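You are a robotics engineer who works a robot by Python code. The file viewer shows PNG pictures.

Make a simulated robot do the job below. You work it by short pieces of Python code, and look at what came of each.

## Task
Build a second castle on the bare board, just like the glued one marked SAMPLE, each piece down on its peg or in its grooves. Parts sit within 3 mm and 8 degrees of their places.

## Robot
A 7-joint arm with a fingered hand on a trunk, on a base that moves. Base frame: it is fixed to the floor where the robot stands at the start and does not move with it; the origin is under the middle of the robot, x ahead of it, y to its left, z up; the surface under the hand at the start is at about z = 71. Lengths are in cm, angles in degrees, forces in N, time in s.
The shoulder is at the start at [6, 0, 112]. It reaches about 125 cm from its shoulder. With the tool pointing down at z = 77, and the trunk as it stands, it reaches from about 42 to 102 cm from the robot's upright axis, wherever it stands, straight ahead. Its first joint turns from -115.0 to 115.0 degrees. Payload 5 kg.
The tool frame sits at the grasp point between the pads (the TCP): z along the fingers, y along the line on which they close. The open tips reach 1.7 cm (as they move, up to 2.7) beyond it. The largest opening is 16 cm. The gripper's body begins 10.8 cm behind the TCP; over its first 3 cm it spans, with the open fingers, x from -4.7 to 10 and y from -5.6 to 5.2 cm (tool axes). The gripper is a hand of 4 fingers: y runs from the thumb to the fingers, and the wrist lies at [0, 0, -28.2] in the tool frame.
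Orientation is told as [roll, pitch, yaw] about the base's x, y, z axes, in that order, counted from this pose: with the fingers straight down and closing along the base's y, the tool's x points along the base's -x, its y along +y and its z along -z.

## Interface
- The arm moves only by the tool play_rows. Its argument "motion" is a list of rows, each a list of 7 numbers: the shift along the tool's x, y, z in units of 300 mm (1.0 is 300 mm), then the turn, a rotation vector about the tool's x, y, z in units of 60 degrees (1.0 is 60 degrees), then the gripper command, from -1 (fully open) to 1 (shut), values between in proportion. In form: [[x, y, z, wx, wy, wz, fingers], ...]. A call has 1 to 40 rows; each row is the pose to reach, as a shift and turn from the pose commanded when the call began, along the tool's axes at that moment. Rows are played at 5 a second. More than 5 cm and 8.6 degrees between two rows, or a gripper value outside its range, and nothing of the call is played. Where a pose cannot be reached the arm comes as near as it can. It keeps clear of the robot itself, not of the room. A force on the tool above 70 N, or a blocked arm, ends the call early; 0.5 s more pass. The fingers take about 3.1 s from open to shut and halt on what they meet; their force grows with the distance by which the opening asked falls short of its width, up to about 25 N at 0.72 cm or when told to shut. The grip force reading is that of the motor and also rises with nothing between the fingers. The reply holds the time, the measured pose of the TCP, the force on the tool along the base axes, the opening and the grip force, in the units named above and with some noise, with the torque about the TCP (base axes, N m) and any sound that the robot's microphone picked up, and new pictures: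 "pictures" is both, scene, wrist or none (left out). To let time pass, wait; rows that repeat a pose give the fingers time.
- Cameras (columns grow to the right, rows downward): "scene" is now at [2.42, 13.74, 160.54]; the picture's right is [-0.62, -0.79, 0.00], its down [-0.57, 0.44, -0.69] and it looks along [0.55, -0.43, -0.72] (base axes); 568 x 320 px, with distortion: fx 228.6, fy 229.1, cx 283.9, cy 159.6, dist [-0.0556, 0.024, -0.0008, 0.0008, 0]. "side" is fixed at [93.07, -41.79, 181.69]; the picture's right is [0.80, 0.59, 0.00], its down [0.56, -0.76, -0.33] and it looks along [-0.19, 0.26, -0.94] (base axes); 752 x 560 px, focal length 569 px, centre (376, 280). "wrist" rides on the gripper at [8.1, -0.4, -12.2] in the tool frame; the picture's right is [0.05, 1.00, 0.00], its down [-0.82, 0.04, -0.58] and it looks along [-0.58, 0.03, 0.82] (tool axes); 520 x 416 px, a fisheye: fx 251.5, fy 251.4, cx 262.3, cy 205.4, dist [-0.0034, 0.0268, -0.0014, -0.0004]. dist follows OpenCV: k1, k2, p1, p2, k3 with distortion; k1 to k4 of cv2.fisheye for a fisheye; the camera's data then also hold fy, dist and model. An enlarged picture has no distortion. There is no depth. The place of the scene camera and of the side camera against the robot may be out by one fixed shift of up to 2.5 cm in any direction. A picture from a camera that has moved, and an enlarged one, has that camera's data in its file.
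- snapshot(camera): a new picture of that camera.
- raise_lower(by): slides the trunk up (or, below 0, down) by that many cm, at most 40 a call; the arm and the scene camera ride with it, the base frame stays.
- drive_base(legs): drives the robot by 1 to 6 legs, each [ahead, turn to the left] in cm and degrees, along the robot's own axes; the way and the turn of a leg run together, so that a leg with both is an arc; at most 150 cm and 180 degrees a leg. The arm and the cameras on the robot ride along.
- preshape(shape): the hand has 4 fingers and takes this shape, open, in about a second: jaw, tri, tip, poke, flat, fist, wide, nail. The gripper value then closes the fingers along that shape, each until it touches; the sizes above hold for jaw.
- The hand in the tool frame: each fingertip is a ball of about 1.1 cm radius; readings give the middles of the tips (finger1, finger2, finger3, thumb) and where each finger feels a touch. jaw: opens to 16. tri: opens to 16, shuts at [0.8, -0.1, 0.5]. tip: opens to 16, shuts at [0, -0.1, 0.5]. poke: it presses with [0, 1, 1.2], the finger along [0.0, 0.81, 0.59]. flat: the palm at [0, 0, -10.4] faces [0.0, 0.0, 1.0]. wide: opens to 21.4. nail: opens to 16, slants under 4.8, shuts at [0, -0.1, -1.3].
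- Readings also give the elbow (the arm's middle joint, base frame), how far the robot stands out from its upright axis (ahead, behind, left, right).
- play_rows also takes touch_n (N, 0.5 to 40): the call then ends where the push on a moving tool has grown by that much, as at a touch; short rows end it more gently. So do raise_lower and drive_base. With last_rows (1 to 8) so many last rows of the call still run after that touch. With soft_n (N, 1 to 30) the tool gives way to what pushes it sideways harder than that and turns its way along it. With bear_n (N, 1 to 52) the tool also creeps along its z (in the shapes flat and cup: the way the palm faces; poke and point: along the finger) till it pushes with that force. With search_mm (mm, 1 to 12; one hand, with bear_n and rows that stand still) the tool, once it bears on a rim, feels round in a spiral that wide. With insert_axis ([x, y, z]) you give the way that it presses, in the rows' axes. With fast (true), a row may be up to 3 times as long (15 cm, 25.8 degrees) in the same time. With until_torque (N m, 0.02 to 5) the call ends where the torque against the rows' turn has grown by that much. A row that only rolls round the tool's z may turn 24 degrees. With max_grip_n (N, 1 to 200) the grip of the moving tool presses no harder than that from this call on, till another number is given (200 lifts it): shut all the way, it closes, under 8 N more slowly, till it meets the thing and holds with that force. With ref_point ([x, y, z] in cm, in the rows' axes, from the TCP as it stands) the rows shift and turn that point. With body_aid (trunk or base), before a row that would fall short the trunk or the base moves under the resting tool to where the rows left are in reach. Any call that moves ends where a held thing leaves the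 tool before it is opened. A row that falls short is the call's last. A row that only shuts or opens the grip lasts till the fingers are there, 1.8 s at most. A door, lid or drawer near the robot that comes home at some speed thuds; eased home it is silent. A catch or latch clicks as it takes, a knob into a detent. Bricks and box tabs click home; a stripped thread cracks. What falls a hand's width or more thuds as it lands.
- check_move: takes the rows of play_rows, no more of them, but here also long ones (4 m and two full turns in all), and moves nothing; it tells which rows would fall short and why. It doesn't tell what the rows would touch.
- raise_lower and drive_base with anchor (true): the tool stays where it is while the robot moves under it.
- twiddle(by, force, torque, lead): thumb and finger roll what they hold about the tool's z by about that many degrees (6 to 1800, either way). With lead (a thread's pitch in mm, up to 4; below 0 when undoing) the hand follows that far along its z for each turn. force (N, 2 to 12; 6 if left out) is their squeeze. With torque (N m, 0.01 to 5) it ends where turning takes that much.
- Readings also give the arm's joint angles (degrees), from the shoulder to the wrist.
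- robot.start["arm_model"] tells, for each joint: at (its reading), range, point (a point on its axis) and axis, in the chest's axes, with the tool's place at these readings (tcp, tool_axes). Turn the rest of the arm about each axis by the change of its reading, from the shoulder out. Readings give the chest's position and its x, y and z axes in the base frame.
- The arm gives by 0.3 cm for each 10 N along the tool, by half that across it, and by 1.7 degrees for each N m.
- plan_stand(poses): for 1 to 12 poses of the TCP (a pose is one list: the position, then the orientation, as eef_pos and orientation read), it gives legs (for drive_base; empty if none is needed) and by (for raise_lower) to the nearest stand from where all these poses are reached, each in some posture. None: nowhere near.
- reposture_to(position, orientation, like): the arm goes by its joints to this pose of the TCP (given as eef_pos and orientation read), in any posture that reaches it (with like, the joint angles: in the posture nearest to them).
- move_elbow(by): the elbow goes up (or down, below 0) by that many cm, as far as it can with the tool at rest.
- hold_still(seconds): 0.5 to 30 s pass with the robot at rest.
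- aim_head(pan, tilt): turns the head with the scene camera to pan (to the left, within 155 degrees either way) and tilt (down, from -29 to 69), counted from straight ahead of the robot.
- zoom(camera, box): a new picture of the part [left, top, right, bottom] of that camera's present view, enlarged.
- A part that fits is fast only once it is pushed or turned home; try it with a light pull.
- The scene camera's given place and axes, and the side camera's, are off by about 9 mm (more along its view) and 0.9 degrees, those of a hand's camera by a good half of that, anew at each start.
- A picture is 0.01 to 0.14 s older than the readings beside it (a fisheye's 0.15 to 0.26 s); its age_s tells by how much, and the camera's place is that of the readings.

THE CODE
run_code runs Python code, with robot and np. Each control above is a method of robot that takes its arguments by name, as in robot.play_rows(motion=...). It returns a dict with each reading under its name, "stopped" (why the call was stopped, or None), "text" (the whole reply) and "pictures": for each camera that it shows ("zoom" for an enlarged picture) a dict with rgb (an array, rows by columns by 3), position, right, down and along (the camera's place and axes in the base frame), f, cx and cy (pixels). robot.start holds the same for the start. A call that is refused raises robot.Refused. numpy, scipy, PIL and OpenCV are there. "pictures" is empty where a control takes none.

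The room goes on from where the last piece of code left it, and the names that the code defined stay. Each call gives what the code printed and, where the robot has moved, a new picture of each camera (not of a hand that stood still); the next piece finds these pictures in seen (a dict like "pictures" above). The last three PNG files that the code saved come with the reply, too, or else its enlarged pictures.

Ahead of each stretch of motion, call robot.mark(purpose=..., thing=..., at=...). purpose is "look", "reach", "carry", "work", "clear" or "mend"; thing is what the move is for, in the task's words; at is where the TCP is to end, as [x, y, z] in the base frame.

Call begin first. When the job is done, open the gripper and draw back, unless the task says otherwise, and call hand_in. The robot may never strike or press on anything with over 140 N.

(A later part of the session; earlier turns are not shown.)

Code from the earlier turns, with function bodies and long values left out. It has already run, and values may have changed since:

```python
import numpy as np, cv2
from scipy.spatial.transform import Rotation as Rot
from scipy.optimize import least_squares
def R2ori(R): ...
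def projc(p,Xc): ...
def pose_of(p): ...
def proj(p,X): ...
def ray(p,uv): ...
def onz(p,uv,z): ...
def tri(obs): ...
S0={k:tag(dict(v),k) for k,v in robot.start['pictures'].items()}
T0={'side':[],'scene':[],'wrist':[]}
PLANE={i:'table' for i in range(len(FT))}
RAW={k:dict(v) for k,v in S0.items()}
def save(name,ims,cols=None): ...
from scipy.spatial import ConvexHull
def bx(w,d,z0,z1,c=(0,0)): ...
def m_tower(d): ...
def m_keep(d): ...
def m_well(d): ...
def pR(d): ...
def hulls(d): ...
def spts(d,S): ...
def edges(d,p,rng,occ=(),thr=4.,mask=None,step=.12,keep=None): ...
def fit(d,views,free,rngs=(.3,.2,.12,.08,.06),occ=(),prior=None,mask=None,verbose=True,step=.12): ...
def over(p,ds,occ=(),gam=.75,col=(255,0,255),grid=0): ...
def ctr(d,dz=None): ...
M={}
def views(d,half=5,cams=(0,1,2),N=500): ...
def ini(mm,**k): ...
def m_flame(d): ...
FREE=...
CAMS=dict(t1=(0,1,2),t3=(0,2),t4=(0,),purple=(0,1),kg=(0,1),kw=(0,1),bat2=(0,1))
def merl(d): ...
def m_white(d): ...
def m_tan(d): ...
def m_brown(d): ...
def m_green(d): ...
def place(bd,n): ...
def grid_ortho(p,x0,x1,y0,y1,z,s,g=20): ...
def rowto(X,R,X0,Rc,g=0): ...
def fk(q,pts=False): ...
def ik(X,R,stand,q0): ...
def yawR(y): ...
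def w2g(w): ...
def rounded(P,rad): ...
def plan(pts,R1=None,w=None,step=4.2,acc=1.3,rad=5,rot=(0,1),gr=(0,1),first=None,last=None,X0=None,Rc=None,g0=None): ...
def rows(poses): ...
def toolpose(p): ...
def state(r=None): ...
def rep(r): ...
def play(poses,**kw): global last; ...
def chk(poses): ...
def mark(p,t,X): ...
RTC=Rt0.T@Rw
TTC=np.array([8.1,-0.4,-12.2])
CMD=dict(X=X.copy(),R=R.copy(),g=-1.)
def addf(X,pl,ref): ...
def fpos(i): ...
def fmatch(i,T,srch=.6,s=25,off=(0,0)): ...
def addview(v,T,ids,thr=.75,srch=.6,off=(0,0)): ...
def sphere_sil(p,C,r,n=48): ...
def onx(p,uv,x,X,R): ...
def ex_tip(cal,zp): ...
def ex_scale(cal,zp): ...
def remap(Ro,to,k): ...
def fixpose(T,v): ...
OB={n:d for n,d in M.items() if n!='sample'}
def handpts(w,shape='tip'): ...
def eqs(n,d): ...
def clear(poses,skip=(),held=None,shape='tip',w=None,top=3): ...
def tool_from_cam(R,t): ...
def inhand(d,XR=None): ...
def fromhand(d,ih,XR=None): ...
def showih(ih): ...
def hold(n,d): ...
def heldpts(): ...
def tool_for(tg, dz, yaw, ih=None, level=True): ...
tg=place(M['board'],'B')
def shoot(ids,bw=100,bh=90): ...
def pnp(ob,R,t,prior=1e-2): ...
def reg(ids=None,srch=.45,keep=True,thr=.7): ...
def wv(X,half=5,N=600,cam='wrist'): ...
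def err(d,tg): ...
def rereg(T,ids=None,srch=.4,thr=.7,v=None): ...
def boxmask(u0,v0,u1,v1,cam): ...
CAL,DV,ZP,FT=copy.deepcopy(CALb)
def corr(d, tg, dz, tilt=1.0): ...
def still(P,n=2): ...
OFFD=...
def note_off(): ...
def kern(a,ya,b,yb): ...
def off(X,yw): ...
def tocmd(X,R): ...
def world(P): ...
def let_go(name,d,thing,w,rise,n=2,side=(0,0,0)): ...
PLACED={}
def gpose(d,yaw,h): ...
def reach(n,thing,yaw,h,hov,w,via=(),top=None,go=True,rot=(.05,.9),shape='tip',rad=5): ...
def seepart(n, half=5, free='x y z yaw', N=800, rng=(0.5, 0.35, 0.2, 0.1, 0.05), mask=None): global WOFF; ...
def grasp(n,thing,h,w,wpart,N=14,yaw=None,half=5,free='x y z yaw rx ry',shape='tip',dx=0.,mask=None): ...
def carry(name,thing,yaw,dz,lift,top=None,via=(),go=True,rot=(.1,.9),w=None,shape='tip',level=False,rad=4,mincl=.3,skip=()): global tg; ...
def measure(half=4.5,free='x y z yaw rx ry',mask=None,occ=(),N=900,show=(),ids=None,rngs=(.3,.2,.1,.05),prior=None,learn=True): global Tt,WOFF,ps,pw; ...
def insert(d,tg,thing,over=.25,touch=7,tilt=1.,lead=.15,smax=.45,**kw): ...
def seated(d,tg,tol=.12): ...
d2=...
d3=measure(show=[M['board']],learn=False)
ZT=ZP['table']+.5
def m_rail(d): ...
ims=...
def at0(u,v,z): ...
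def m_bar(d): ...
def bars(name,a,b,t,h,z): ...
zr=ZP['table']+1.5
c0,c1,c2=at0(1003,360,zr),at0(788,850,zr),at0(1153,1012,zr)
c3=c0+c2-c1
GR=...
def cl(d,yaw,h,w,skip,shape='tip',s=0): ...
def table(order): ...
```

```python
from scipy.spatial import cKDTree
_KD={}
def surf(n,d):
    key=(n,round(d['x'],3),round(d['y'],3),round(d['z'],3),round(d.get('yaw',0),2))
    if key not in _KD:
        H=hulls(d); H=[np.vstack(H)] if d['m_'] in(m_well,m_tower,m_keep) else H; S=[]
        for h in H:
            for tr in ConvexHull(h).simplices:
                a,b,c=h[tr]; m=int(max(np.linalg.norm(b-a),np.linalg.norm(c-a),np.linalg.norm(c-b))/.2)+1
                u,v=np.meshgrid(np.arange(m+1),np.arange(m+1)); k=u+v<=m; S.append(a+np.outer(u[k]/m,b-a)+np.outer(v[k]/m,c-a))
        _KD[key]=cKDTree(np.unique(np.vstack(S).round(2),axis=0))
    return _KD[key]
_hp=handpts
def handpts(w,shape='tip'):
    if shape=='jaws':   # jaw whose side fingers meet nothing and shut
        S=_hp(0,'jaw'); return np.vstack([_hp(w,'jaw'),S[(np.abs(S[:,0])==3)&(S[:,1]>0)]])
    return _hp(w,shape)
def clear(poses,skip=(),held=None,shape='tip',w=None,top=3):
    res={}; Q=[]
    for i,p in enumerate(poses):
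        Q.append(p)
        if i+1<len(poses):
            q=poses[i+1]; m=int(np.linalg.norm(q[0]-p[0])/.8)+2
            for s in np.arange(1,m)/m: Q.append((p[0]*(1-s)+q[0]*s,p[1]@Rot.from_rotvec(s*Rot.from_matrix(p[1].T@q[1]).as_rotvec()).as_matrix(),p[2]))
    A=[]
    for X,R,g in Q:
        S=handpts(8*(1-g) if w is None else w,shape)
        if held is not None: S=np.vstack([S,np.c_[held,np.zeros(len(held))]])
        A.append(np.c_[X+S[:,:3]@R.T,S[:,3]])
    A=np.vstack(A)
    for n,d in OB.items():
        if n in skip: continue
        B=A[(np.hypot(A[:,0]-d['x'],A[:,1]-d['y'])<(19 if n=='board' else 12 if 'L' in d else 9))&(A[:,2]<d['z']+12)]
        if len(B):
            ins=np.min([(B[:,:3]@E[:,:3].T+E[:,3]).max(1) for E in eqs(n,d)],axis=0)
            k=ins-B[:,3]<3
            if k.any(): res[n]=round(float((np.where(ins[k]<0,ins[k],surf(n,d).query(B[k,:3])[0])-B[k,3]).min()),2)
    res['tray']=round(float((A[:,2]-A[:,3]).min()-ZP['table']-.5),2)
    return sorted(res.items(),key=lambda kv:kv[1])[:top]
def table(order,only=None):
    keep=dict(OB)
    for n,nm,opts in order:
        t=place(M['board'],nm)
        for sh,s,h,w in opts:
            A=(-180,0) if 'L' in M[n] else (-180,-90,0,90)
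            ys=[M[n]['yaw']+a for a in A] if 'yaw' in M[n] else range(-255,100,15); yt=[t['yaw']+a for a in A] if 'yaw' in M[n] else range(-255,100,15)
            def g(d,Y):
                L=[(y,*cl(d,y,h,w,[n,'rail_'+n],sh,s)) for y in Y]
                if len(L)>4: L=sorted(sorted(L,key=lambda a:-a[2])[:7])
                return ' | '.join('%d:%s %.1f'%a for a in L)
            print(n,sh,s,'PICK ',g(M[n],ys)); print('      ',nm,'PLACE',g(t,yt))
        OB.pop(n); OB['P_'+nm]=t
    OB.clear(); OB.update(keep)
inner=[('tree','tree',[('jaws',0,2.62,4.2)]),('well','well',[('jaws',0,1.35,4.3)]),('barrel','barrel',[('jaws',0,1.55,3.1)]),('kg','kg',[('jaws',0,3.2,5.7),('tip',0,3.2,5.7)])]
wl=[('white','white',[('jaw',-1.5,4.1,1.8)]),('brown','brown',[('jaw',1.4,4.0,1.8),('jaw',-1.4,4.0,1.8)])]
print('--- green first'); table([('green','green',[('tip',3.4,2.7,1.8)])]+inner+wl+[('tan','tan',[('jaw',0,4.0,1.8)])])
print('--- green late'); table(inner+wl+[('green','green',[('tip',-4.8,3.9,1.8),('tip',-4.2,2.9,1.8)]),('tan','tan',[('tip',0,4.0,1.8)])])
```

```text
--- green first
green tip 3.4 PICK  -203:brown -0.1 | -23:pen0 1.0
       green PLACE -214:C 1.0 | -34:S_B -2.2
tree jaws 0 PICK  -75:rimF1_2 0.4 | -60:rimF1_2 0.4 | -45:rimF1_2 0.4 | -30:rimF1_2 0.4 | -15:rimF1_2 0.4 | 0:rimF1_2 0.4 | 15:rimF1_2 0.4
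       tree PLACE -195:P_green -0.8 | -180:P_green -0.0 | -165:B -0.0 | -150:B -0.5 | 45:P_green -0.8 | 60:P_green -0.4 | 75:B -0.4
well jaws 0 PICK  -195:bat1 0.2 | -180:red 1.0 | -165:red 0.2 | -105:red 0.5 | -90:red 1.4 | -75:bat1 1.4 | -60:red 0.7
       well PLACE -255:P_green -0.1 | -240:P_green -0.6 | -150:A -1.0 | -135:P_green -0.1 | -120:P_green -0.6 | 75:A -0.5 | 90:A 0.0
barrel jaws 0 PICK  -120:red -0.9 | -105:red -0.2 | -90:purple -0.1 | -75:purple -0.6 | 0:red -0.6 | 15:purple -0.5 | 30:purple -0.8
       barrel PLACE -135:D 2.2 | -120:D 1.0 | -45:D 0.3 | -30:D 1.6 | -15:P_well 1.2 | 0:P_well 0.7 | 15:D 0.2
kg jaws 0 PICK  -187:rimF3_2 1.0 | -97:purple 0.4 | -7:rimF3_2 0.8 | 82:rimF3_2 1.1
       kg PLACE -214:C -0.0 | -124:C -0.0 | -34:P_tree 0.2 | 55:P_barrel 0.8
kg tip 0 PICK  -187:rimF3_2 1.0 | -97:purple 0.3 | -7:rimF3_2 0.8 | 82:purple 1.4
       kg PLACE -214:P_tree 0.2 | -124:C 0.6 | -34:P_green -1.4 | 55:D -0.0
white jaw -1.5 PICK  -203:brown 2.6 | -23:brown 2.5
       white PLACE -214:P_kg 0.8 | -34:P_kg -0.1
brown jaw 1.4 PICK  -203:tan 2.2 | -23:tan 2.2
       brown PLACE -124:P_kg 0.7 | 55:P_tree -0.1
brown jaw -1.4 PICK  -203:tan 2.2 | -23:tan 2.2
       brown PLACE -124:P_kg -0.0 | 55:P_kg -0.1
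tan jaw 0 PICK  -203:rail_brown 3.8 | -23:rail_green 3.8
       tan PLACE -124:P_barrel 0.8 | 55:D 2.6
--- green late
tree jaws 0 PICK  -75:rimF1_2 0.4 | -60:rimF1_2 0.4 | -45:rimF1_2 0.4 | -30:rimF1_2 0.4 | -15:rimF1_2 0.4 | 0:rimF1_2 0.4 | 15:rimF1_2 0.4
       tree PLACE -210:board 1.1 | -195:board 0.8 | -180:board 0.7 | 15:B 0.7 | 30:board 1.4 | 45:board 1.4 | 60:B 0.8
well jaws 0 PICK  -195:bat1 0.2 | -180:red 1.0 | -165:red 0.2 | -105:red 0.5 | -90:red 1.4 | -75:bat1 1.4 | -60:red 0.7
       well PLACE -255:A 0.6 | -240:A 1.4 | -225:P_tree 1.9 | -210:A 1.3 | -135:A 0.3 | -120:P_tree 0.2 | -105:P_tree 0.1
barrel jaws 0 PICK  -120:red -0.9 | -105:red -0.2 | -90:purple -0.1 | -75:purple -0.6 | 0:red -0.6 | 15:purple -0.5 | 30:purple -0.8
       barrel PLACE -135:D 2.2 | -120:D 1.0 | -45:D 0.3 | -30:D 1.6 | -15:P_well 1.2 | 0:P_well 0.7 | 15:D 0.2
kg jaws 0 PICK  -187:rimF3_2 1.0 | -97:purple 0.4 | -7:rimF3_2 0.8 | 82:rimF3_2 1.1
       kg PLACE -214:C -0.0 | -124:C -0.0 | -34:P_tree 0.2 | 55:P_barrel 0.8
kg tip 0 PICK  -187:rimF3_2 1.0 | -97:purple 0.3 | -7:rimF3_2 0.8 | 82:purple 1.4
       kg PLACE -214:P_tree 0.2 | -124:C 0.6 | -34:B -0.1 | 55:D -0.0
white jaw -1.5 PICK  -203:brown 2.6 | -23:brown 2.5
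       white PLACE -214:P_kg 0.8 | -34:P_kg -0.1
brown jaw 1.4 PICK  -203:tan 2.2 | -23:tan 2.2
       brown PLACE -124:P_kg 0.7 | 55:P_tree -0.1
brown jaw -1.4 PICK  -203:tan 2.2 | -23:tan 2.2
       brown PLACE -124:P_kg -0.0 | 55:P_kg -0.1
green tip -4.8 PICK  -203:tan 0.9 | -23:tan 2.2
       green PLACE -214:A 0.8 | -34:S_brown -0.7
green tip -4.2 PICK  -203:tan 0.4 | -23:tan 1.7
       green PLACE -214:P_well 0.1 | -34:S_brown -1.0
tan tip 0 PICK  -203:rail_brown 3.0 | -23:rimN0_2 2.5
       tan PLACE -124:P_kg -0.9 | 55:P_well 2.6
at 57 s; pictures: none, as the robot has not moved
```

```python
table([('barrel','barrel',[('tip',0,1.55,3.1)]),('kg','kg',[('tip',0,3.2,5.7)]),('well','well',[('jaws',0,1.35,4.3)]),('tree','tree',[('jaws',0,2.62,4.2)])]+wl[:1]+[('brown','brown',[('jaw',1.4,4.0,1.8)]),('green','green',[('tip',-4.8,3.9,1.8)]),('tan','tan',[('tip',0,4.0,1.8)]),
 ('kw','kw',[('tip',0,2.6,5.7)]),('purple','purple',[('tip',0,.5,6.3)]),('red','red',[('tip',0,.5,4.5)]),('blue','blue',[('tip',0,.5,4.5)]),('bat2','batA',[('tip',0,.65,4.5)]),('bat1','batC',[('tip',0,.65,4.5)]),('f2','fA',[('tip',0,1.35,2.3)]),('f1','fC',[('tip',0,1.35,2.3)])])
```

```text
barrel tip 0 PICK  -180:red -0.6 | -165:red -0.0 | -150:well 0.2 | -135:red 1.2 | -120:kw 0.9 | 60:bat2 -0.6 | 90:bat2 -0.3
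       barrel PLACE -210:D 0.7 | -195:D 1.9 | -180:C 1.3 | -45:D 0.3 | 30:A 2.7 | 45:D 1.3 | 60:D 0.4
kg tip 0 PICK  -187:rimF3_2 1.0 | -97:purple 0.3 | -7:rimF3_2 0.8 | 82:purple 1.4
       kg PLACE -214:C 0.6 | -124:C 0.6 | -34:B -0.1 | 55:D -0.0
well jaws 0 PICK  -195:bat1 0.2 | -180:red 1.0 | -165:red 0.2 | -105:red 0.5 | -90:red 1.4 | -75:bat1 1.4 | -60:red 0.7
       well PLACE -255:A 0.6 | -240:P_kg 0.7 | -225:P_kg 0.1 | -105:P_kg 0.6 | -90:P_kg 1.2 | -75:A 0.5 | 90:A 0.0
tree jaws 0 PICK  -75:rimF1_2 0.4 | -60:rimF1_2 0.4 | -45:rimF1_2 0.4 | -30:rimF1_2 0.4 | -15:rimF1_2 0.4 | 0:rimF1_2 0.4 | 15:rimF1_2 0.4
       tree PLACE -150:P_kg -0.7 | -15:P_kg -0.7 | 0:B 0.0 | 15:P_well 0.1 | 30:P_well 0.5 | 45:P_kg 0.3 | 60:P_kg -0.3
white jaw -1.5 PICK  -203:brown 2.6 | -23:brown 2.5
       white PLACE -214:P_kg 0.8 | -34:P_kg -0.1
brown jaw 1.4 PICK  -203:tan 2.2 | -23:tan 2.2
       brown PLACE -124:P_kg 0.7 | 55:P_kg -0.1
green tip -4.8 PICK  -203:tan 0.9 | -23:tan 2.2
       green PLACE -214:A 0.8 | -34:S_brown -0.7
tan tip 0 PICK  -203:rail_brown 3.0 | -23:rimN0_2 2.5
       tan PLACE -124:P_kg -0.9 | 55:P_well 2.6
kw tip 0 PICK  -195:rimF2_2 1.9 | -105:purple 0.3 | -15:rimF3_1 2.2 | 74:purple 0.2
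       kw PLACE -214:P_white 0.7 | -124:P_brown 0.9 | -34:B 0.1 | 55:D 0.1
purple tip 0 PICK  -189:red -1.0 | -99:rimF3_0 -0.3 | -9:rimF3_1 0.7 | 80:bat2 2.8
       purple PLACE -214:P_kw 0.9 | -124:P_kw 0.9 | -34:P_kw 0.9 | 55:P_kw 0.9
red tip 0 PICK  -203:bat1 0.2 | -113:rimF2_3 2.5 | -23:bat1 2.6 | 66:bat2 0.2
       red PLACE -214:D 0.9 | -124:P_purple -1.1 | -34:P_tan 0.8 | 55:D 0.9
blue tip 0 PICK  -203:f1 1.2 | -113:rimF2_1 1.0 | -23:rimF2_2 1.5 | 66:bat1 0.1
       blue PLACE -214:P_purple -1.1 | -124:B 0.9 | -34:P_brown 0.8 | 55:B 0.8
bat2 tip 0 PICK  -203:f2 1.2 | -113:rimF0_2 1.0 | -23:rimF0_0 1.6 | 66:rimF0_2 1.0
       batA PLACE -214:A 0.9 | -124:A 0.9 | -34:S_purple 0.5 | 55:A 0.9
bat1 tip 0 PICK  -203:rimF1_2 2.4 | -113:rimF2_2 2.6 | -23:- 9.0 | 66:f2 1.2
       batC PLACE -214:C 0.9 | -124:C 0.9 | -34:P_purple 0.4 | 55:P_purple 0.4
f2 tip 0 PICK  -203:rimF0_4 1.6 | -113:rimF0_3 2.2 | -23:rimF0_1 1.8 | 66:P_blue 0.1
       fA PLACE -214:P_batA 0.2 | -124:P_batA 0.2 | -34:P_batA 0.2 | 55:P_batA 0.2
f1 tip 0 PICK  -203:rimF1_3 2.3 | -113:rimF2_0 2.3 | -23:rimF2_1 1.9 | 66:rimF1_1 1.9
       fC PLACE -214:P_batC 0.2 | -124:P_batC 0.2 | -34:P_batC 0.2 | 55:P_batC 0.2
at 57 s; pictures: none, as the robot has not moved
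```

```python
let_go('D',d3,'tower',4.6,3.8,n=1)
mark('reach','well',[88.7,-2.4,104.4])
r=robot.raise_lower(by=24); print(r['text'])
r=robot.preshape(shape='jaw'); print(r['fingertips'],r['stopped'])
r=robot.drive_base(legs=[[29,0]]); print(r['text'])
X,R=state(); print(X,R2ori(R))
```

```text
clear [('D', 0.7), ('A', 1.5), ('tray', 4.77)]
t 59.0 stop None | cmd [59.57 -2.63 80.45] [  1.    1.4 -35.3] cam [59.4  -2.58 80.23] [  0.72   1.21 -35.31] eef [59.49, -2.44, 80.13] [0.8, 1.2, -35.3] F [-0.6, 0.8, 0.1] w 4.57 gf 0.2 q [ 10.  36.   8. 122.  -8.  22. -51.]
  > joints allow a turn about the tool's z of: [290.0, -170.0]
t: 62.5
eef_pos: [59.4, -2.44, 104.12]
orientation: [0.8, 1.2, -35.3]
force: [0.3, 0.5, 0.7]
moment: [0.0, -0.03, -0.01]
width: 4.57
grasp_force: 0.0
shape: tip
fingertips: [[3.04, 12.15, -1.29], [0.0, 3.41, 0.65], [-2.96, 12.41, -1.5], [0.05, -3.61, 0.43]]
joint angles: [9.4, 36.4, 7.2, 122.4, -7.6, 22.2, -51.2]
elbow: [38.51, -4.69, 173.64]
trunk travel left (down, up): [-71.5, 27.5]
robot x, y, heading: [0.11, 0.05, -0.2]
stands out: [70.8, 31.0, 35.0, 35.0]
chest position: [-0.05, -0.03, 135.85]
chest axes: [[1.0, 0.0, 0.0], [0.0, 1.0, -0.0001], [0.0, 0.0001, 1.0]]
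head pan, tilt: [-38.0, 46.0]
[[3.06, 8.98, 0.73], [0.02, 8.97, 0.65], [-2.99, 9.21, 0.57], [0.09, -8.99, 0.51]] None
t: 65.4
eef_pos: [88.29, -2.48, 104.24]
orientation: [0.9, 1.3, -35.3]
force: [-0.4, 0.2, 0.7]
moment: [-0.02, -0.01, -0.01]
width: 16.0
grasp_force: 0.1
shape: jaw
fingertips: [[2.94, 8.65, 1.01], [0.0, 9.04, 0.71], [-2.94, 9.18, 0.59], [-0.02, -9.28, 0.41]]
joint angles: [9.4, 36.4, 7.2, 122.4, -7.6, 22.3, -51.2]
elbow: [67.53, -4.92, 173.6]
trunk travel left (down, up): [-71.4, 27.6]
robot x, y, heading: [28.83, 0.06, 0.3]
stands out: [68.7, 31.0, 35.0, 35.0]
chest position: [28.79, 0.03, 135.75]
chest axes: [[1.0, -0.0003, 0.0011], [0.0003, 1.0, 0.0], [-0.0011, 0.0, 1.0]]
head pan, tilt: [-38.1, 46.0]
[ 88.32  -2.54 104.52] [  0.75   1.24 -35.31]
at 65 s; pictures: scene, wrist, side
```

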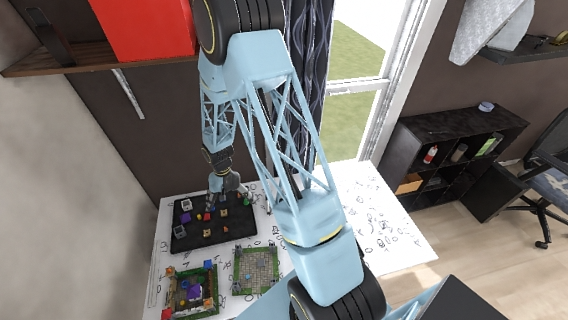

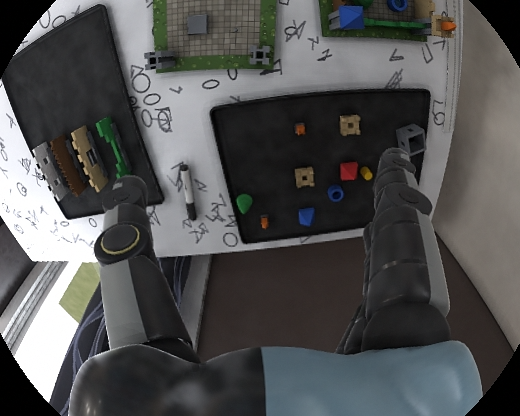

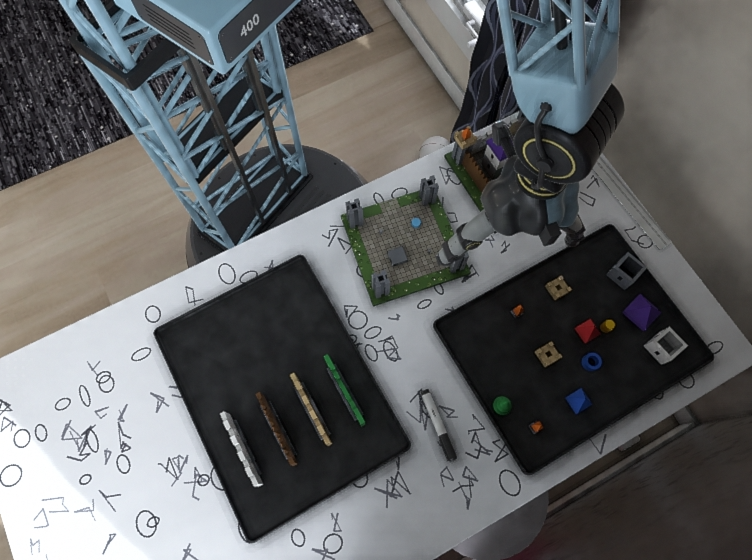

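```python
sc=RAW['scene']; Xb,e=tri([(S0['scene'],(107,52)),(sc,(142,118))]); nrm=np.array([.915,-.403,0]); print('bracket foot',Xb,e,'wall at',Xb@nrm)
t_,d_=ray(sc,(115,70)); print('bracket top on wall',t_+d_[0]*((Xb@nrm-t_@nrm)/(d_[0]@nrm)))
for dep in(15,25):
    t_,d_=ray(sc,[(0,76),(195,62)]); print(dep,t_+d_*((Xb@nrm-dep-t_@nrm)/(d_@nrm))[:,None])
CMD['X']=np.array([88.35,-2.63,104.45]); CMD['g']=-1.
OFFD[:]=[(a+[28.8,0,24],b,c) for a,b,c in OFFD]
raw=RAW['wrist']; Xr,Rr=tool_from_cam(*pose_of(raw)); WOFF=CMD['X']+off(CMD['X'],-35.3)-Xr
Tt=reg(keep=False,srch=1.0,ids=[i for i in range(len(FT)) if PLANE[i]=='table']); rereg(Tt,srch=.3); note_off()
for n in 'ABCD':
    d=dict(PLACED[n]); p=wv(ctr(d),5,600,'side'); print(n,end=' '); e=fit(dict(d,rx=0,ry=0,z=ZP['board']),[p],'x y yaw',rngs=(.1,.05)); err(e,place(M['board'],n))
table([('well','well',[('jaws',0,1.35,4.3)]),('tree','tree',[('jaws',0,2.62,4.2)]),('barrel','barrel',[('tip',0,1.55,3.1)]),('kg','kg',[('tip',0,3.2,5.7)])])
```

```text
bracket foot [150.72  10.82 117.49] [0.054, 0.054] wall at 133.54633606342713
bracket top on wall [151.14  11.78 142.23]
15 [[148.59  43.21 149.17]
 [123.32 -14.16 147.48]]
25 [[136.31  40.14 152.73]
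 [113.72 -11.15 151.22]]
reg 4 tiles 11 of 11 marks, med 0.007 shift [ 0.51  0.41 -0.23 -0.06  0.14 -0.05]
rereg 19 of 19 marks, med 0.005 shift [ 0.12 -0.09 -0.    0.1   0.15 -0.01]
offset [ 0.53  0.41 -0.19] turn [-0.28  0.28 -0.04]
A x=68.67 y=11.15 yaw=55.54 | side n585 med0.010
base off by [0.03 0.01 0.  ] yaw -0.43 tilt 0.00 0.00
B x=81.87 y=2.17 yaw=56.90 | side n361 med0.007
base off by [-0.05  0.01  0.  ] yaw 0.93 tilt 0.00 0.00
C x=72.96 y=-11.15 yaw=55.78 | side n582 med0.008
base off by [ 0.01 -0.03  0.  ] yaw -0.19 tilt 0.00 0.00
D x=59.65 y=-2.15 yaw=-34.29 | side n576 med0.008
base off by [-0.02 -0.    0.  ] yaw -0.26 tilt 0.00 0.00
well jaws 0 PICK  -195:bat1 0.2 | -180:red 1.0 | -165:red 0.2 | -105:red 0.5 | -90:red 1.4 | -75:bat1 1.4 | -60:red 0.7
       well PLACE -255:A 0.6 | -240:A 1.4 | -225:A 2.2 | -210:A 1.3 | -120:A 1.7 | -105:A 2.1 | -90:A 1.3
tree jaws 0 PICK  -75:rimF1_2 0.4 | -60:rimF1_2 0.4 | -45:rimF1_2 0.4 | -30:rimF1_2 0.4 | -15:rimF1_2 0.4 | 0:rimF1_2 0.4 | 15:rimF1_2 0.4
       tree PLACE -225:B 0.6 | -210:board 1.1 | -195:board 0.8 | -180:board 0.7 | 30:P_well 0.5 | 45:P_well 1.3 | 60:B 0.8
barrel tip 0 PICK  -180:red -0.6 | -165:red -0.0 | -150:red 0.6 | -135:red 1.2 | -120:kw 0.9 | 60:bat2 -0.6 | 90:bat2 -0.3
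       barrel PLACE -210:D 0.7 | -195:D 1.9 | -180:C 1.3 | -45:D 0.3 | 30:A 2.7 | 45:D 1.3 | 60:D 0.4
kg tip 0 PICK  -187:rimF3_2 1.0 | -97:purple 0.3 | -7:rimF3_2 0.8 | 82:purple 1.4
       kg PLACE -214:P_tree 0.2 | -124:C 0.6 | -34:B -0.1 | 55:D -0.0
at 65 s; pictures: 398_zoom.png, 399_zoom.png, 400_zoom.png
```

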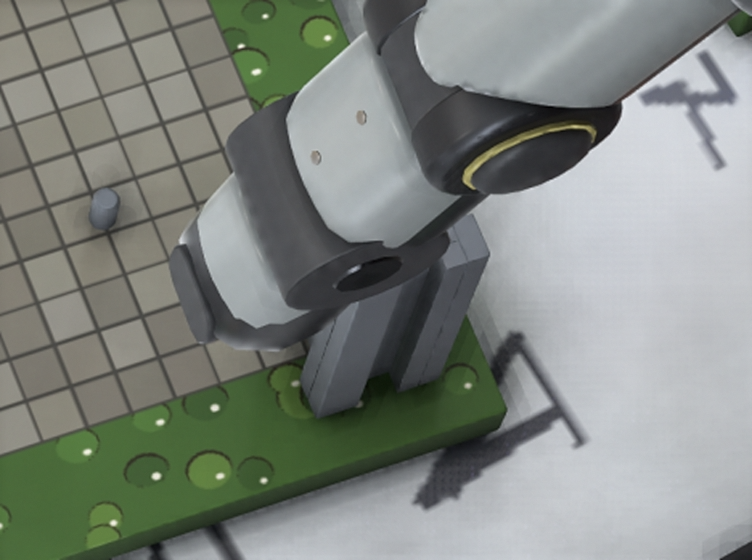

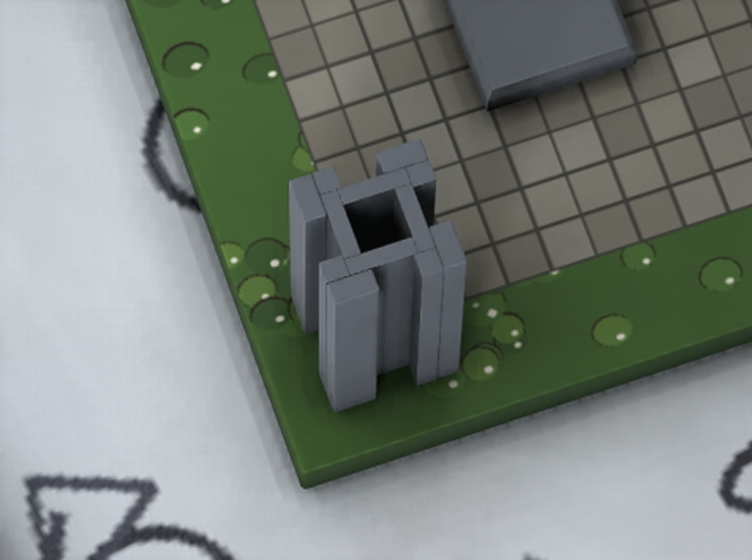

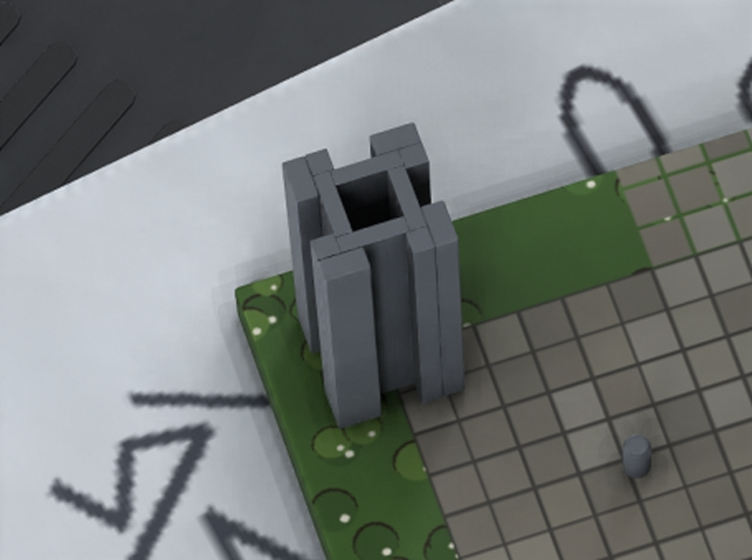

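```python
def reach(n,thing,yaw,h,hov,w,via=(),top=None,go=True,rot=(.05,.9),shape='tip',rad=5,s=0,gr=(0,.4),mincl=.4,cshape=None):
    G,R=gpose(M[n],yaw,h); G=G+pR(M[n])@[s,0,0]; H=tocmd(G+[0,0,hov],R); top=H[2]+2.5 if top is None else top
    P=still(plan(list(via)+[[H[0],H[1],top],H],R,w=w,gr=gr,rot=rot,rad=rad),2)
    c=clear(world(P),shape=shape); k=chk(P); print(len(P),k,c,'at grasp',clear([(G,R,w2g(w))],skip=[n],shape=cshape or shape))
    if go and c[0][1]>mincl and k.startswith('every'):
        mark('reach',thing,G); return play(P)
    print('NOT PLAYED')
r=reach('well','well',-85,1.35,3.6,4.6,top=85,shape='jaw',cshape='jaws',gr=(0,.15),rad=8)
if r: print(r['fingertips']); im,e=seepart('well',half=3.5,free='x y z',rng=(.7,.5,.3,.15,.08,.05)); save('a',[im])
```

```text
15 every row is in reach [('well', 2.38), ('red', 2.98), ('bat1', 3.05)] at grasp [('tray', 0.1), ('red', 1.73), ('bat1', 1.85)]
t 68.5 stop None | cmd [113.71   1.02  76.31] [  0.   0. -85.] cam [113.82   0.94  76.16] [ -0.27  -0.16 -84.98] eef [113.73, 1.01, 76.15] [-0.2, -0.1, -85.0] F [0.1, -0.4, 0.5] w 4.61 gf 0.3 q [ -4.  80.  -5.  67.   9.  34. -10.]
  > mean force: [0.26, -0.23, -0.04]
  > joints allow a turn about the tool's z of: [210.0, -200.0]
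[[3.02, 3.25, 0.58], [-0.02, 3.32, 0.54], [-2.97, 3.37, 0.69], [0.03, -3.63, 0.37]]
x=113.62 y=1.08 z=70.93 | wrist n250 med0.004
shift [ 0.38  0.32 -0.04] yaw 0
offset [ 0.78  0.71 -0.06] turn [-0.18  0.26  0.02]
at 69 s; pictures: scene, wrist, side, a.png
```

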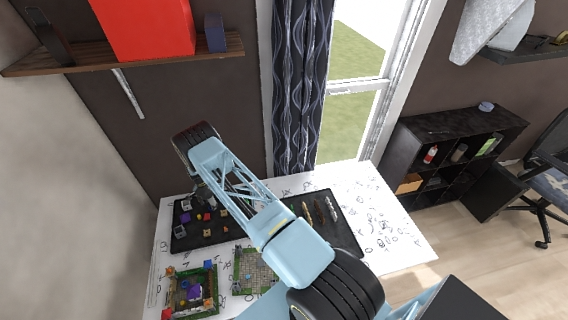

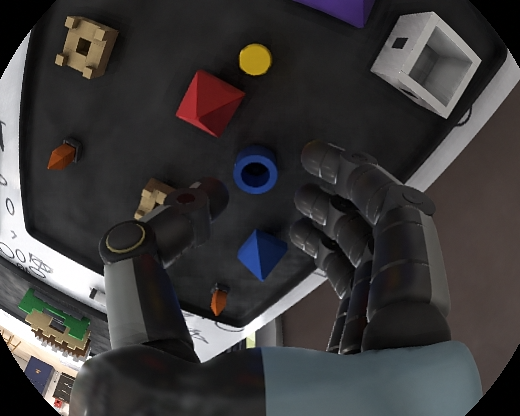

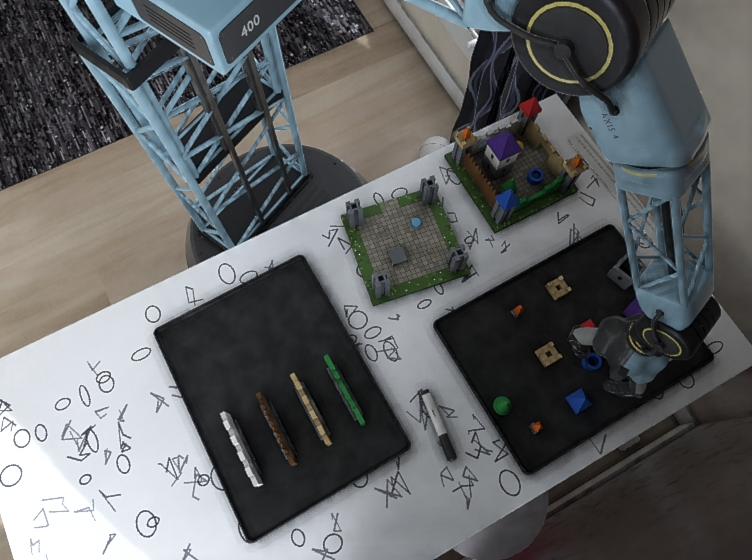

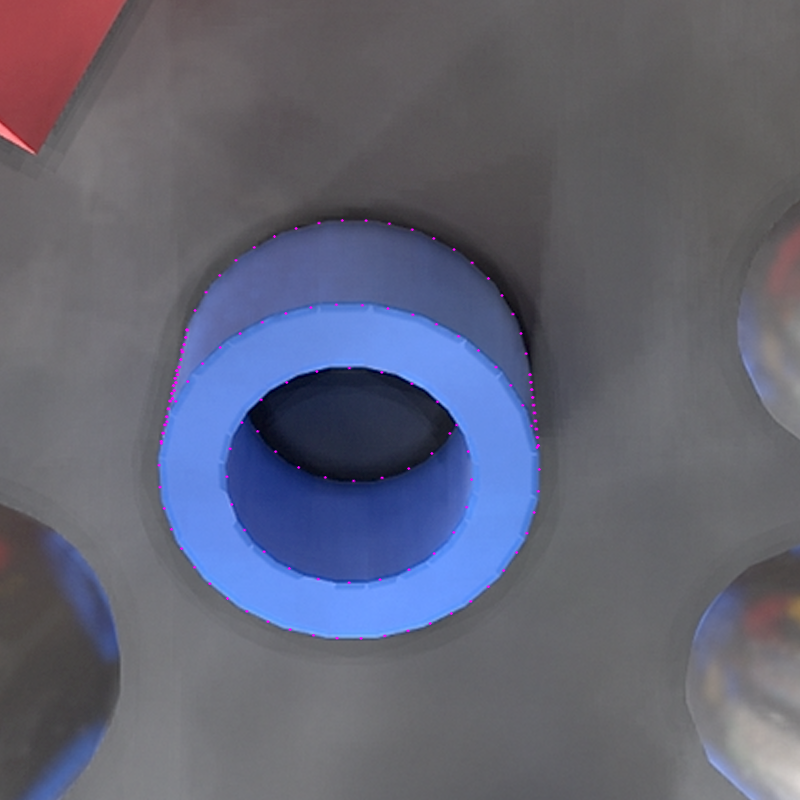

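```python
im=grasp('well','well',1.42,4.4,3.2,N=12,half=3.5,shape='jaw'); print(last['fingertips']); save('a',[im])
```

```text
way down [('tray', 0.17), ('well', 0.6), ('red', 1.7)]
t 70.4 stop None | cmd [113.33   0.7   72.82] [  0.   0. -85.] cam [113.63   0.64  73.16] [  0.71  -0.13 -85.03] eef [113.67, 0.62, 73.12] [0.8, -0.1, -84.9] F [4.1, 0.4, 12.0] w 3.08 gf 12.5 q [ -3.  83.  -5.  65.   9.  32. -10.]
  > mean force: [3.37, 0.9, 13.43]
  > touch: [[3.22, 2.04, 1.72], [0.16, 2.27, 1.52], [-2.86, 2.06, 1.69], [0.44, -1.05, 0.12]]
  > joints allow a turn about the tool's z of: [210.0, -200.0]
Traceback (most recent call last):
  File "code49", line 2, in <module>
    im=grasp('well','well',1.42,4.4,3.2,N=12,half=3.5,shape='jaw'); print(last['fingertips']); save('a',[im])
  File "code35", line 12, in grasp
    e=fit(d,[p],free,rngs=(.3,.2,.1,.05),mask=mask); hold(n,e); return over(p,e)
KeyError: 'yaw'
at 70 s; pictures: scene, wrist, side, 406_zoom.png
```

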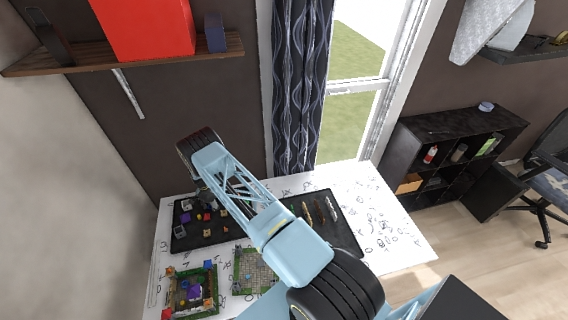

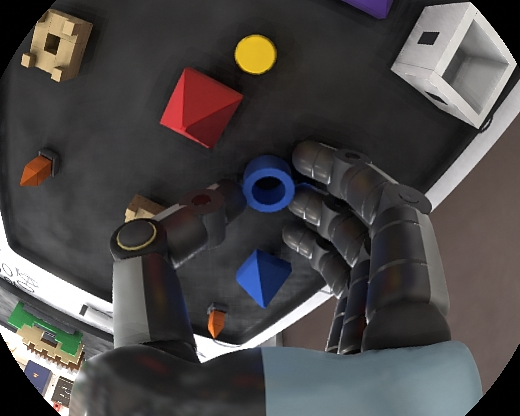

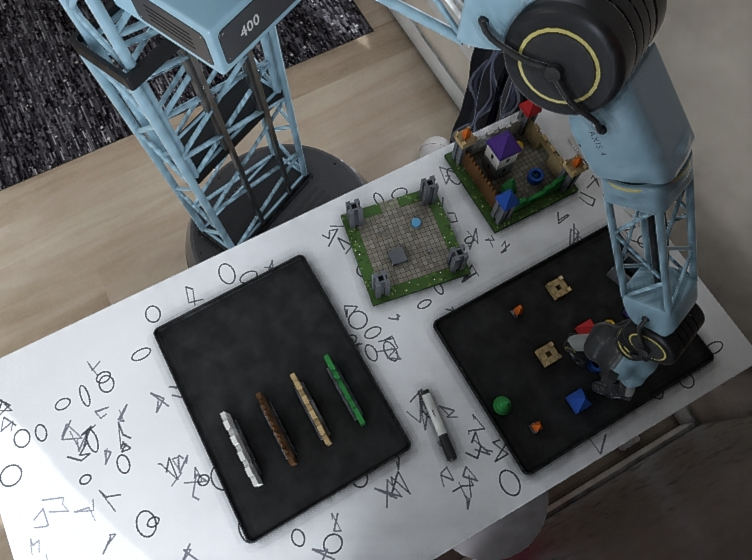

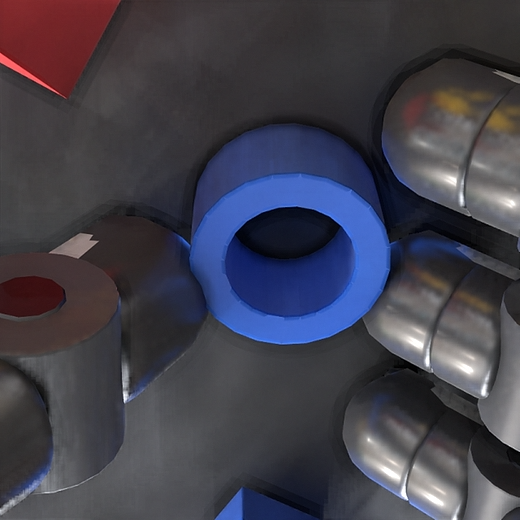

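```python
print(last['fingertips'])
raw=RAW['wrist']; raw.pop('R',None); raw.pop('t',None); Rr,tr=pose_of(raw); raw['R'],raw['t']=Rr,tr+[.75,.6,0]
def campose(parts,half=4.5,rngs=(.5,.3,.15,.08,.05),masks={}):
    # camera pose from several standing parts
    raw=RAW['wrist']; V={n:wv(ctr(d),half,600) for n,d in parts.items()}; R,t=raw['R'],raw['t']; Rv={n:R.T@V[n]['R'] for n in V}
    for rng in rngs:
        ob=[]
        for n,d in parts.items():
            p=V[n]; p['R'],p['t']=R@Rv[n],t; S,q,nr,ppc,w=edges(d,p,rng,mask=masks.get(n)); ob.append((n,spts(d,S)[0],q,nr,ppc,w))
        def f(x,rep=False):
            Rn=Rot.from_rotvec(np.radians(x[3:])).as_matrix()@R; o=[]
            for n,P,q,nr,ppc,w in ob: o.append(((projc(V[n],(P-t-x[:3])@(Rn@Rv[n]))-q)*nr).sum(1)/ppc*(1 if rep else w))
            return o if rep else np.concatenate(o+[x[3:]*.03])
        s=least_squares(f,np.zeros(6),loss='cauchy',f_scale=max(.012,rng/5)); R=Rot.from_rotvec(np.radians(s.x[3:])).as_matrix()@R; t=t+s.x[:3]
    print('campose',{o[0]:round(float(np.median(np.abs(r))),3) for o,r in zip(ob,f(s.x,True))},'moved',(t-raw['t']).round(2),np.degrees(Rot.from_matrix(R@raw['R'].T).as_rotvec()).round(2))
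    raw['R'],raw['t']=R,t
    for n in V: V[n]['R'],V[n]['t']=R@Rv[n],t
    return V
V=campose({n:M[n] for n in('red','bat2','kw','f2','barrel')})
pw=wv(ctr(M['well']),3.5,800); ew=fit(dict(M['well'],yaw=0,rx=0,ry=0,zc=1.4),[pw],'x y z rx ry',rngs=(.6,.4,.2,.1,.05))
Xa,Ra=tool_from_cam(*pose_of(raw)); print('tool by old mount',Xa,R2ori(Ra),'floor',ZT,'-> floor in tool z',(Xa[2]-ZT)); showih(inhand(ew))
save('a',[over(V['red'],M['red']),over(V['kw'],M['kw']),cv2.resize(over(pw,ew),(600,600))])
```

```text
[[3.0, 2.29, 0.49], [-0.14, 2.6, 0.5], [-3.04, 2.31, 0.46], [0.01, -2.07, 0.05]]
campose {'red': 0.013, 'bat2': 0.007, 'kw': 0.005, 'f2': 0.011, 'barrel': 0.007} moved [0.05 0.06 0.13] [-0.04  0.01  0.04]
x=114.34 y=0.75 z=70.06 rx=-6.72 ry=10.64 | wrist n66 med0.012
tool by old mount [114.44   1.3   73.29] [  0.7   -0.17 -84.99] floor 70.89214200914995 -> floor in tool z 2.402443001420224
in hand: base [-0.67 -0.45  3.19] turn [-6.6 11.3 85. ]
at 70 s; pictures: a.png
```

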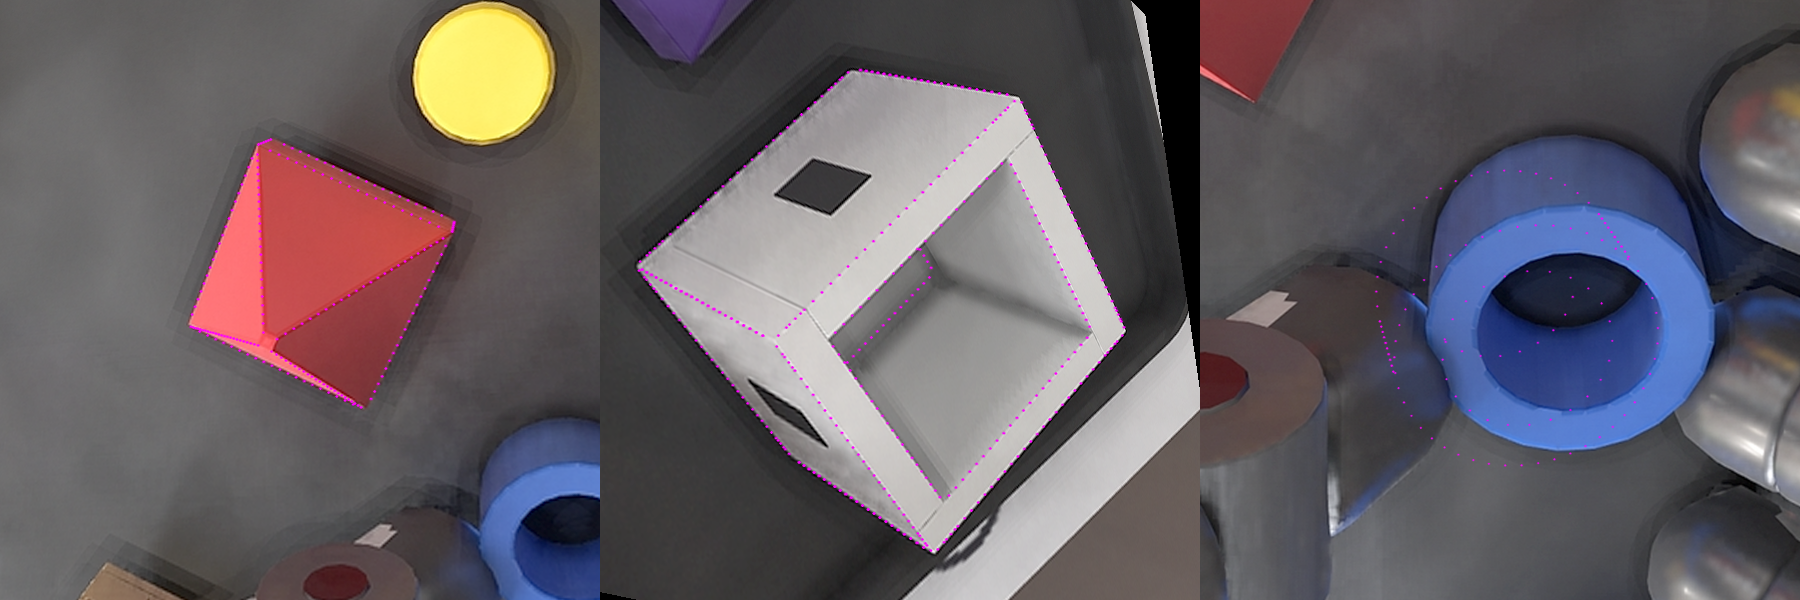

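```python
c=onz(pw,(370*4/3,328*4/3),ZT+1.82)[0]
ew=fit(dict(M['well'],x=c[0],y=c[1],yaw=0,rx=0,ry=0,zc=1.4),[pw],'x y z rx ry',rngs=(.2,.1,.05)); showih(inhand(ew))
# actual(old mount) - commanded = a + w x p + R(yaw) c
A_=[];b_=[]
for X,yw,o in OFFD[:9]:
    R=yawR(yw)[:2,:2]; p=X[:2]-[95,-10]
    A_+=[[1,0,*R[0],-p[1]/100],[0,1,*R[1],p[0]/100]]; b_+=[o[0],o[1]]
s,res,_,_=np.linalg.lstsq(np.array(A_),np.array(b_),rcond=None); print(len(OFFD),s,np.sqrt(res/len(b_)))
d=CAL['wrist']; print('camera in tool now',TTC+RTC@d[:3])
save('a',[over(pw,ew)])
```

```text
x=114.77 y=1.57 z=70.84 rx=-0.45 ry=0.16 | wrist n219 med0.003
in hand: base [0.23 0.32 2.45] turn [-0.3  0.9 85. ]
11 [ 0.61  0.08  0.6  -0.12 -0.08] [0.06]
camera in tool now [  8.42  -0.58 -12.39]
at 70 s; pictures: a.png
```

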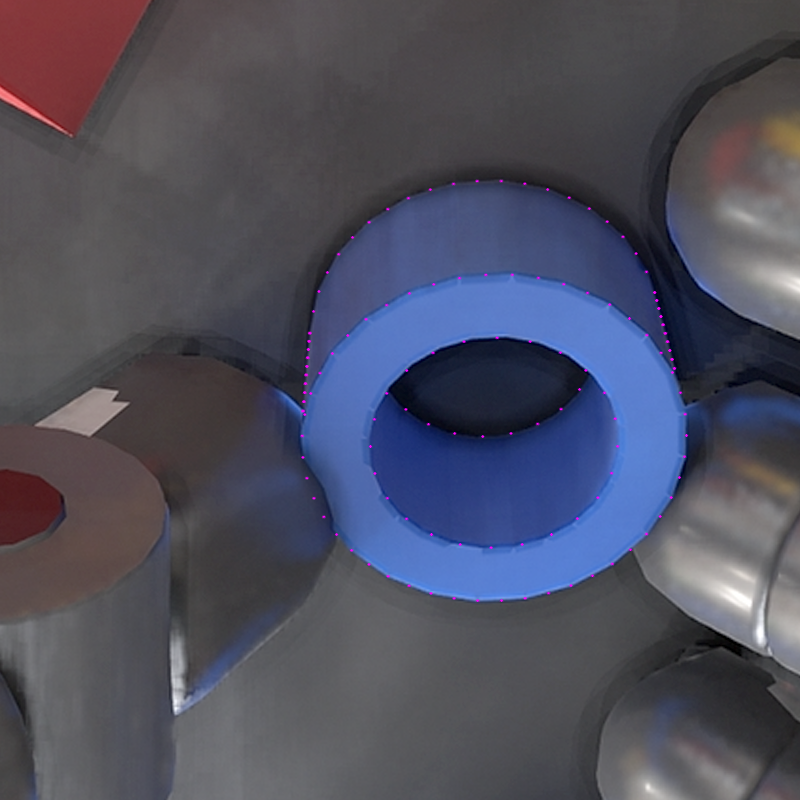

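```python
cfix=np.array([.62,-.05,-.75])
CAL['wrist']=CAL['wrist'].copy(); CAL['wrist'][:3]+=RTC.T@cfix; print(CAL['wrist'])
OFFD[:]=[(a,b,c-yawR(b)@cfix) for a,b,c in OFFD]
for o in OFFD: print(o[0].round(0),round(o[1]),o[2].round(2))
def kern(a,ya,b,yb):
    c=np.cos(np.radians(ya-yb)); d=np.linalg.norm((a-b)*[1,1,.7])
    return 1.+.1**2*c+.25**2*np.exp(-.5*(d/35)**2)+.1**2*np.exp(-.5*(d/25)**2)*np.exp(2*(c-1))
for n in('well','barrel','tree'): M[n]['yaw']=0.
M['well'].update(x=ew['x'],y=ew['y'])
G,R=gpose(M['well'],-85,1.5); Gc=tocmd(G,R); X0=CMD['X'].copy(); print(G,Gc-X0)
P=[(X0+[0,0,.35],R,w2g(4.7)),(X0+[0,0,.5],R,w2g(4.7))]+plan([Gc],R,X0=X0+[0,0,.5],g0=w2g(4.7),acc=.6)
P=still(P,1)
mark('mend','well',G); r=play(P)
raw=RAW['wrist']; Xr,_=tool_from_cam(*pose_of(raw)); Rr,tr=pose_of(raw); raw['R'],raw['t']=Rr,tr+G-Xr
V=campose({n:M[n] for n in('red','bat2','kw','barrel')}); note_off()
pw=wv(ctr(M['well']),3.5,800); ew=fit(dict(M['well'],rx=0,ry=0,zc=1.4),[pw],'x y',rngs=(.4,.2,.1,.05)); showih(inhand(ew)); print(r['fingertips'])
save('a',[over(pw,ew)])
```

```text
[-0.18 -0.23 -1.31 -0.2   0.3  -0.1 ]
[ 99. -18. 122.] 0 [ 0.62  0.05 -0.75]
[ 85. -20. 100.] -4 [ 0.57  0.01 -0.83]
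[110.   3. 103.] 56 [ 0.75  0.04 -0.78]
[ 88. -33. 105.] 38 [ 0.61 -0.05 -0.82]
[ 97.  12. 103.] 56 [ 0.68  0.1  -0.81]
[ 77. -37. 104.] 46 [ 0.57 -0.02 -0.8 ]
[101. -11. 103.] 56 [ 0.74  0.19 -0.93]
[ 86. -39. 104.] -15 [ 0.61 -0.04 -0.59]
[ 89.  -2. 103.] -35 [ 0.65  0.04 -0.88]
[ 88.  -3. 104.] -35 [ 1.07  0.09 -0.94]
[114.   1.  76.] -85 [ 0.88  0.1  -0.81]
[114.87   1.58  72.84] [0.67 0.79 0.82]
t 72.1 stop None | cmd [114.     1.49  73.64] [  0.   0. -85.] cam [113.96   1.38  73.52] [ -0.22  -0.17 -84.91] eef [113.95, 1.45, 73.37] [-0.1, -0.1, -85.0] F [0.4, 0.4, 2.4] w 4.76 gf 0.0 q [-4. 83. -5. 63.  9. 34. -9.]
  > touch: [-, -, [-2.94, 3.35, 1.85], -]
  > joints allow a turn about the tool's z of: [210.0, -200.0]
campose {'red': 0.014, 'bat2': 0.006, 'kw': 0.005, 'barrel': 0.008} moved [-0.06 -0.05 -0.1 ] [ 0.01 -0.14 -0.07]
offset [ 0.84  0.04 -0.9 ] turn [-0.18  0.06  0.02]
x=114.59 y=1.66 | wrist n221 med0.006
in hand: base [ 0.16 -0.24  1.85] turn [ 0.2 -0.1 85. ]
[[3.03, 3.39, 0.56], [0.0, 3.6, 0.62], [-3.06, 3.37, 0.68], [0.02, -3.48, 0.39]]
at 72 s; pictures: scene, wrist, side, a.png
```

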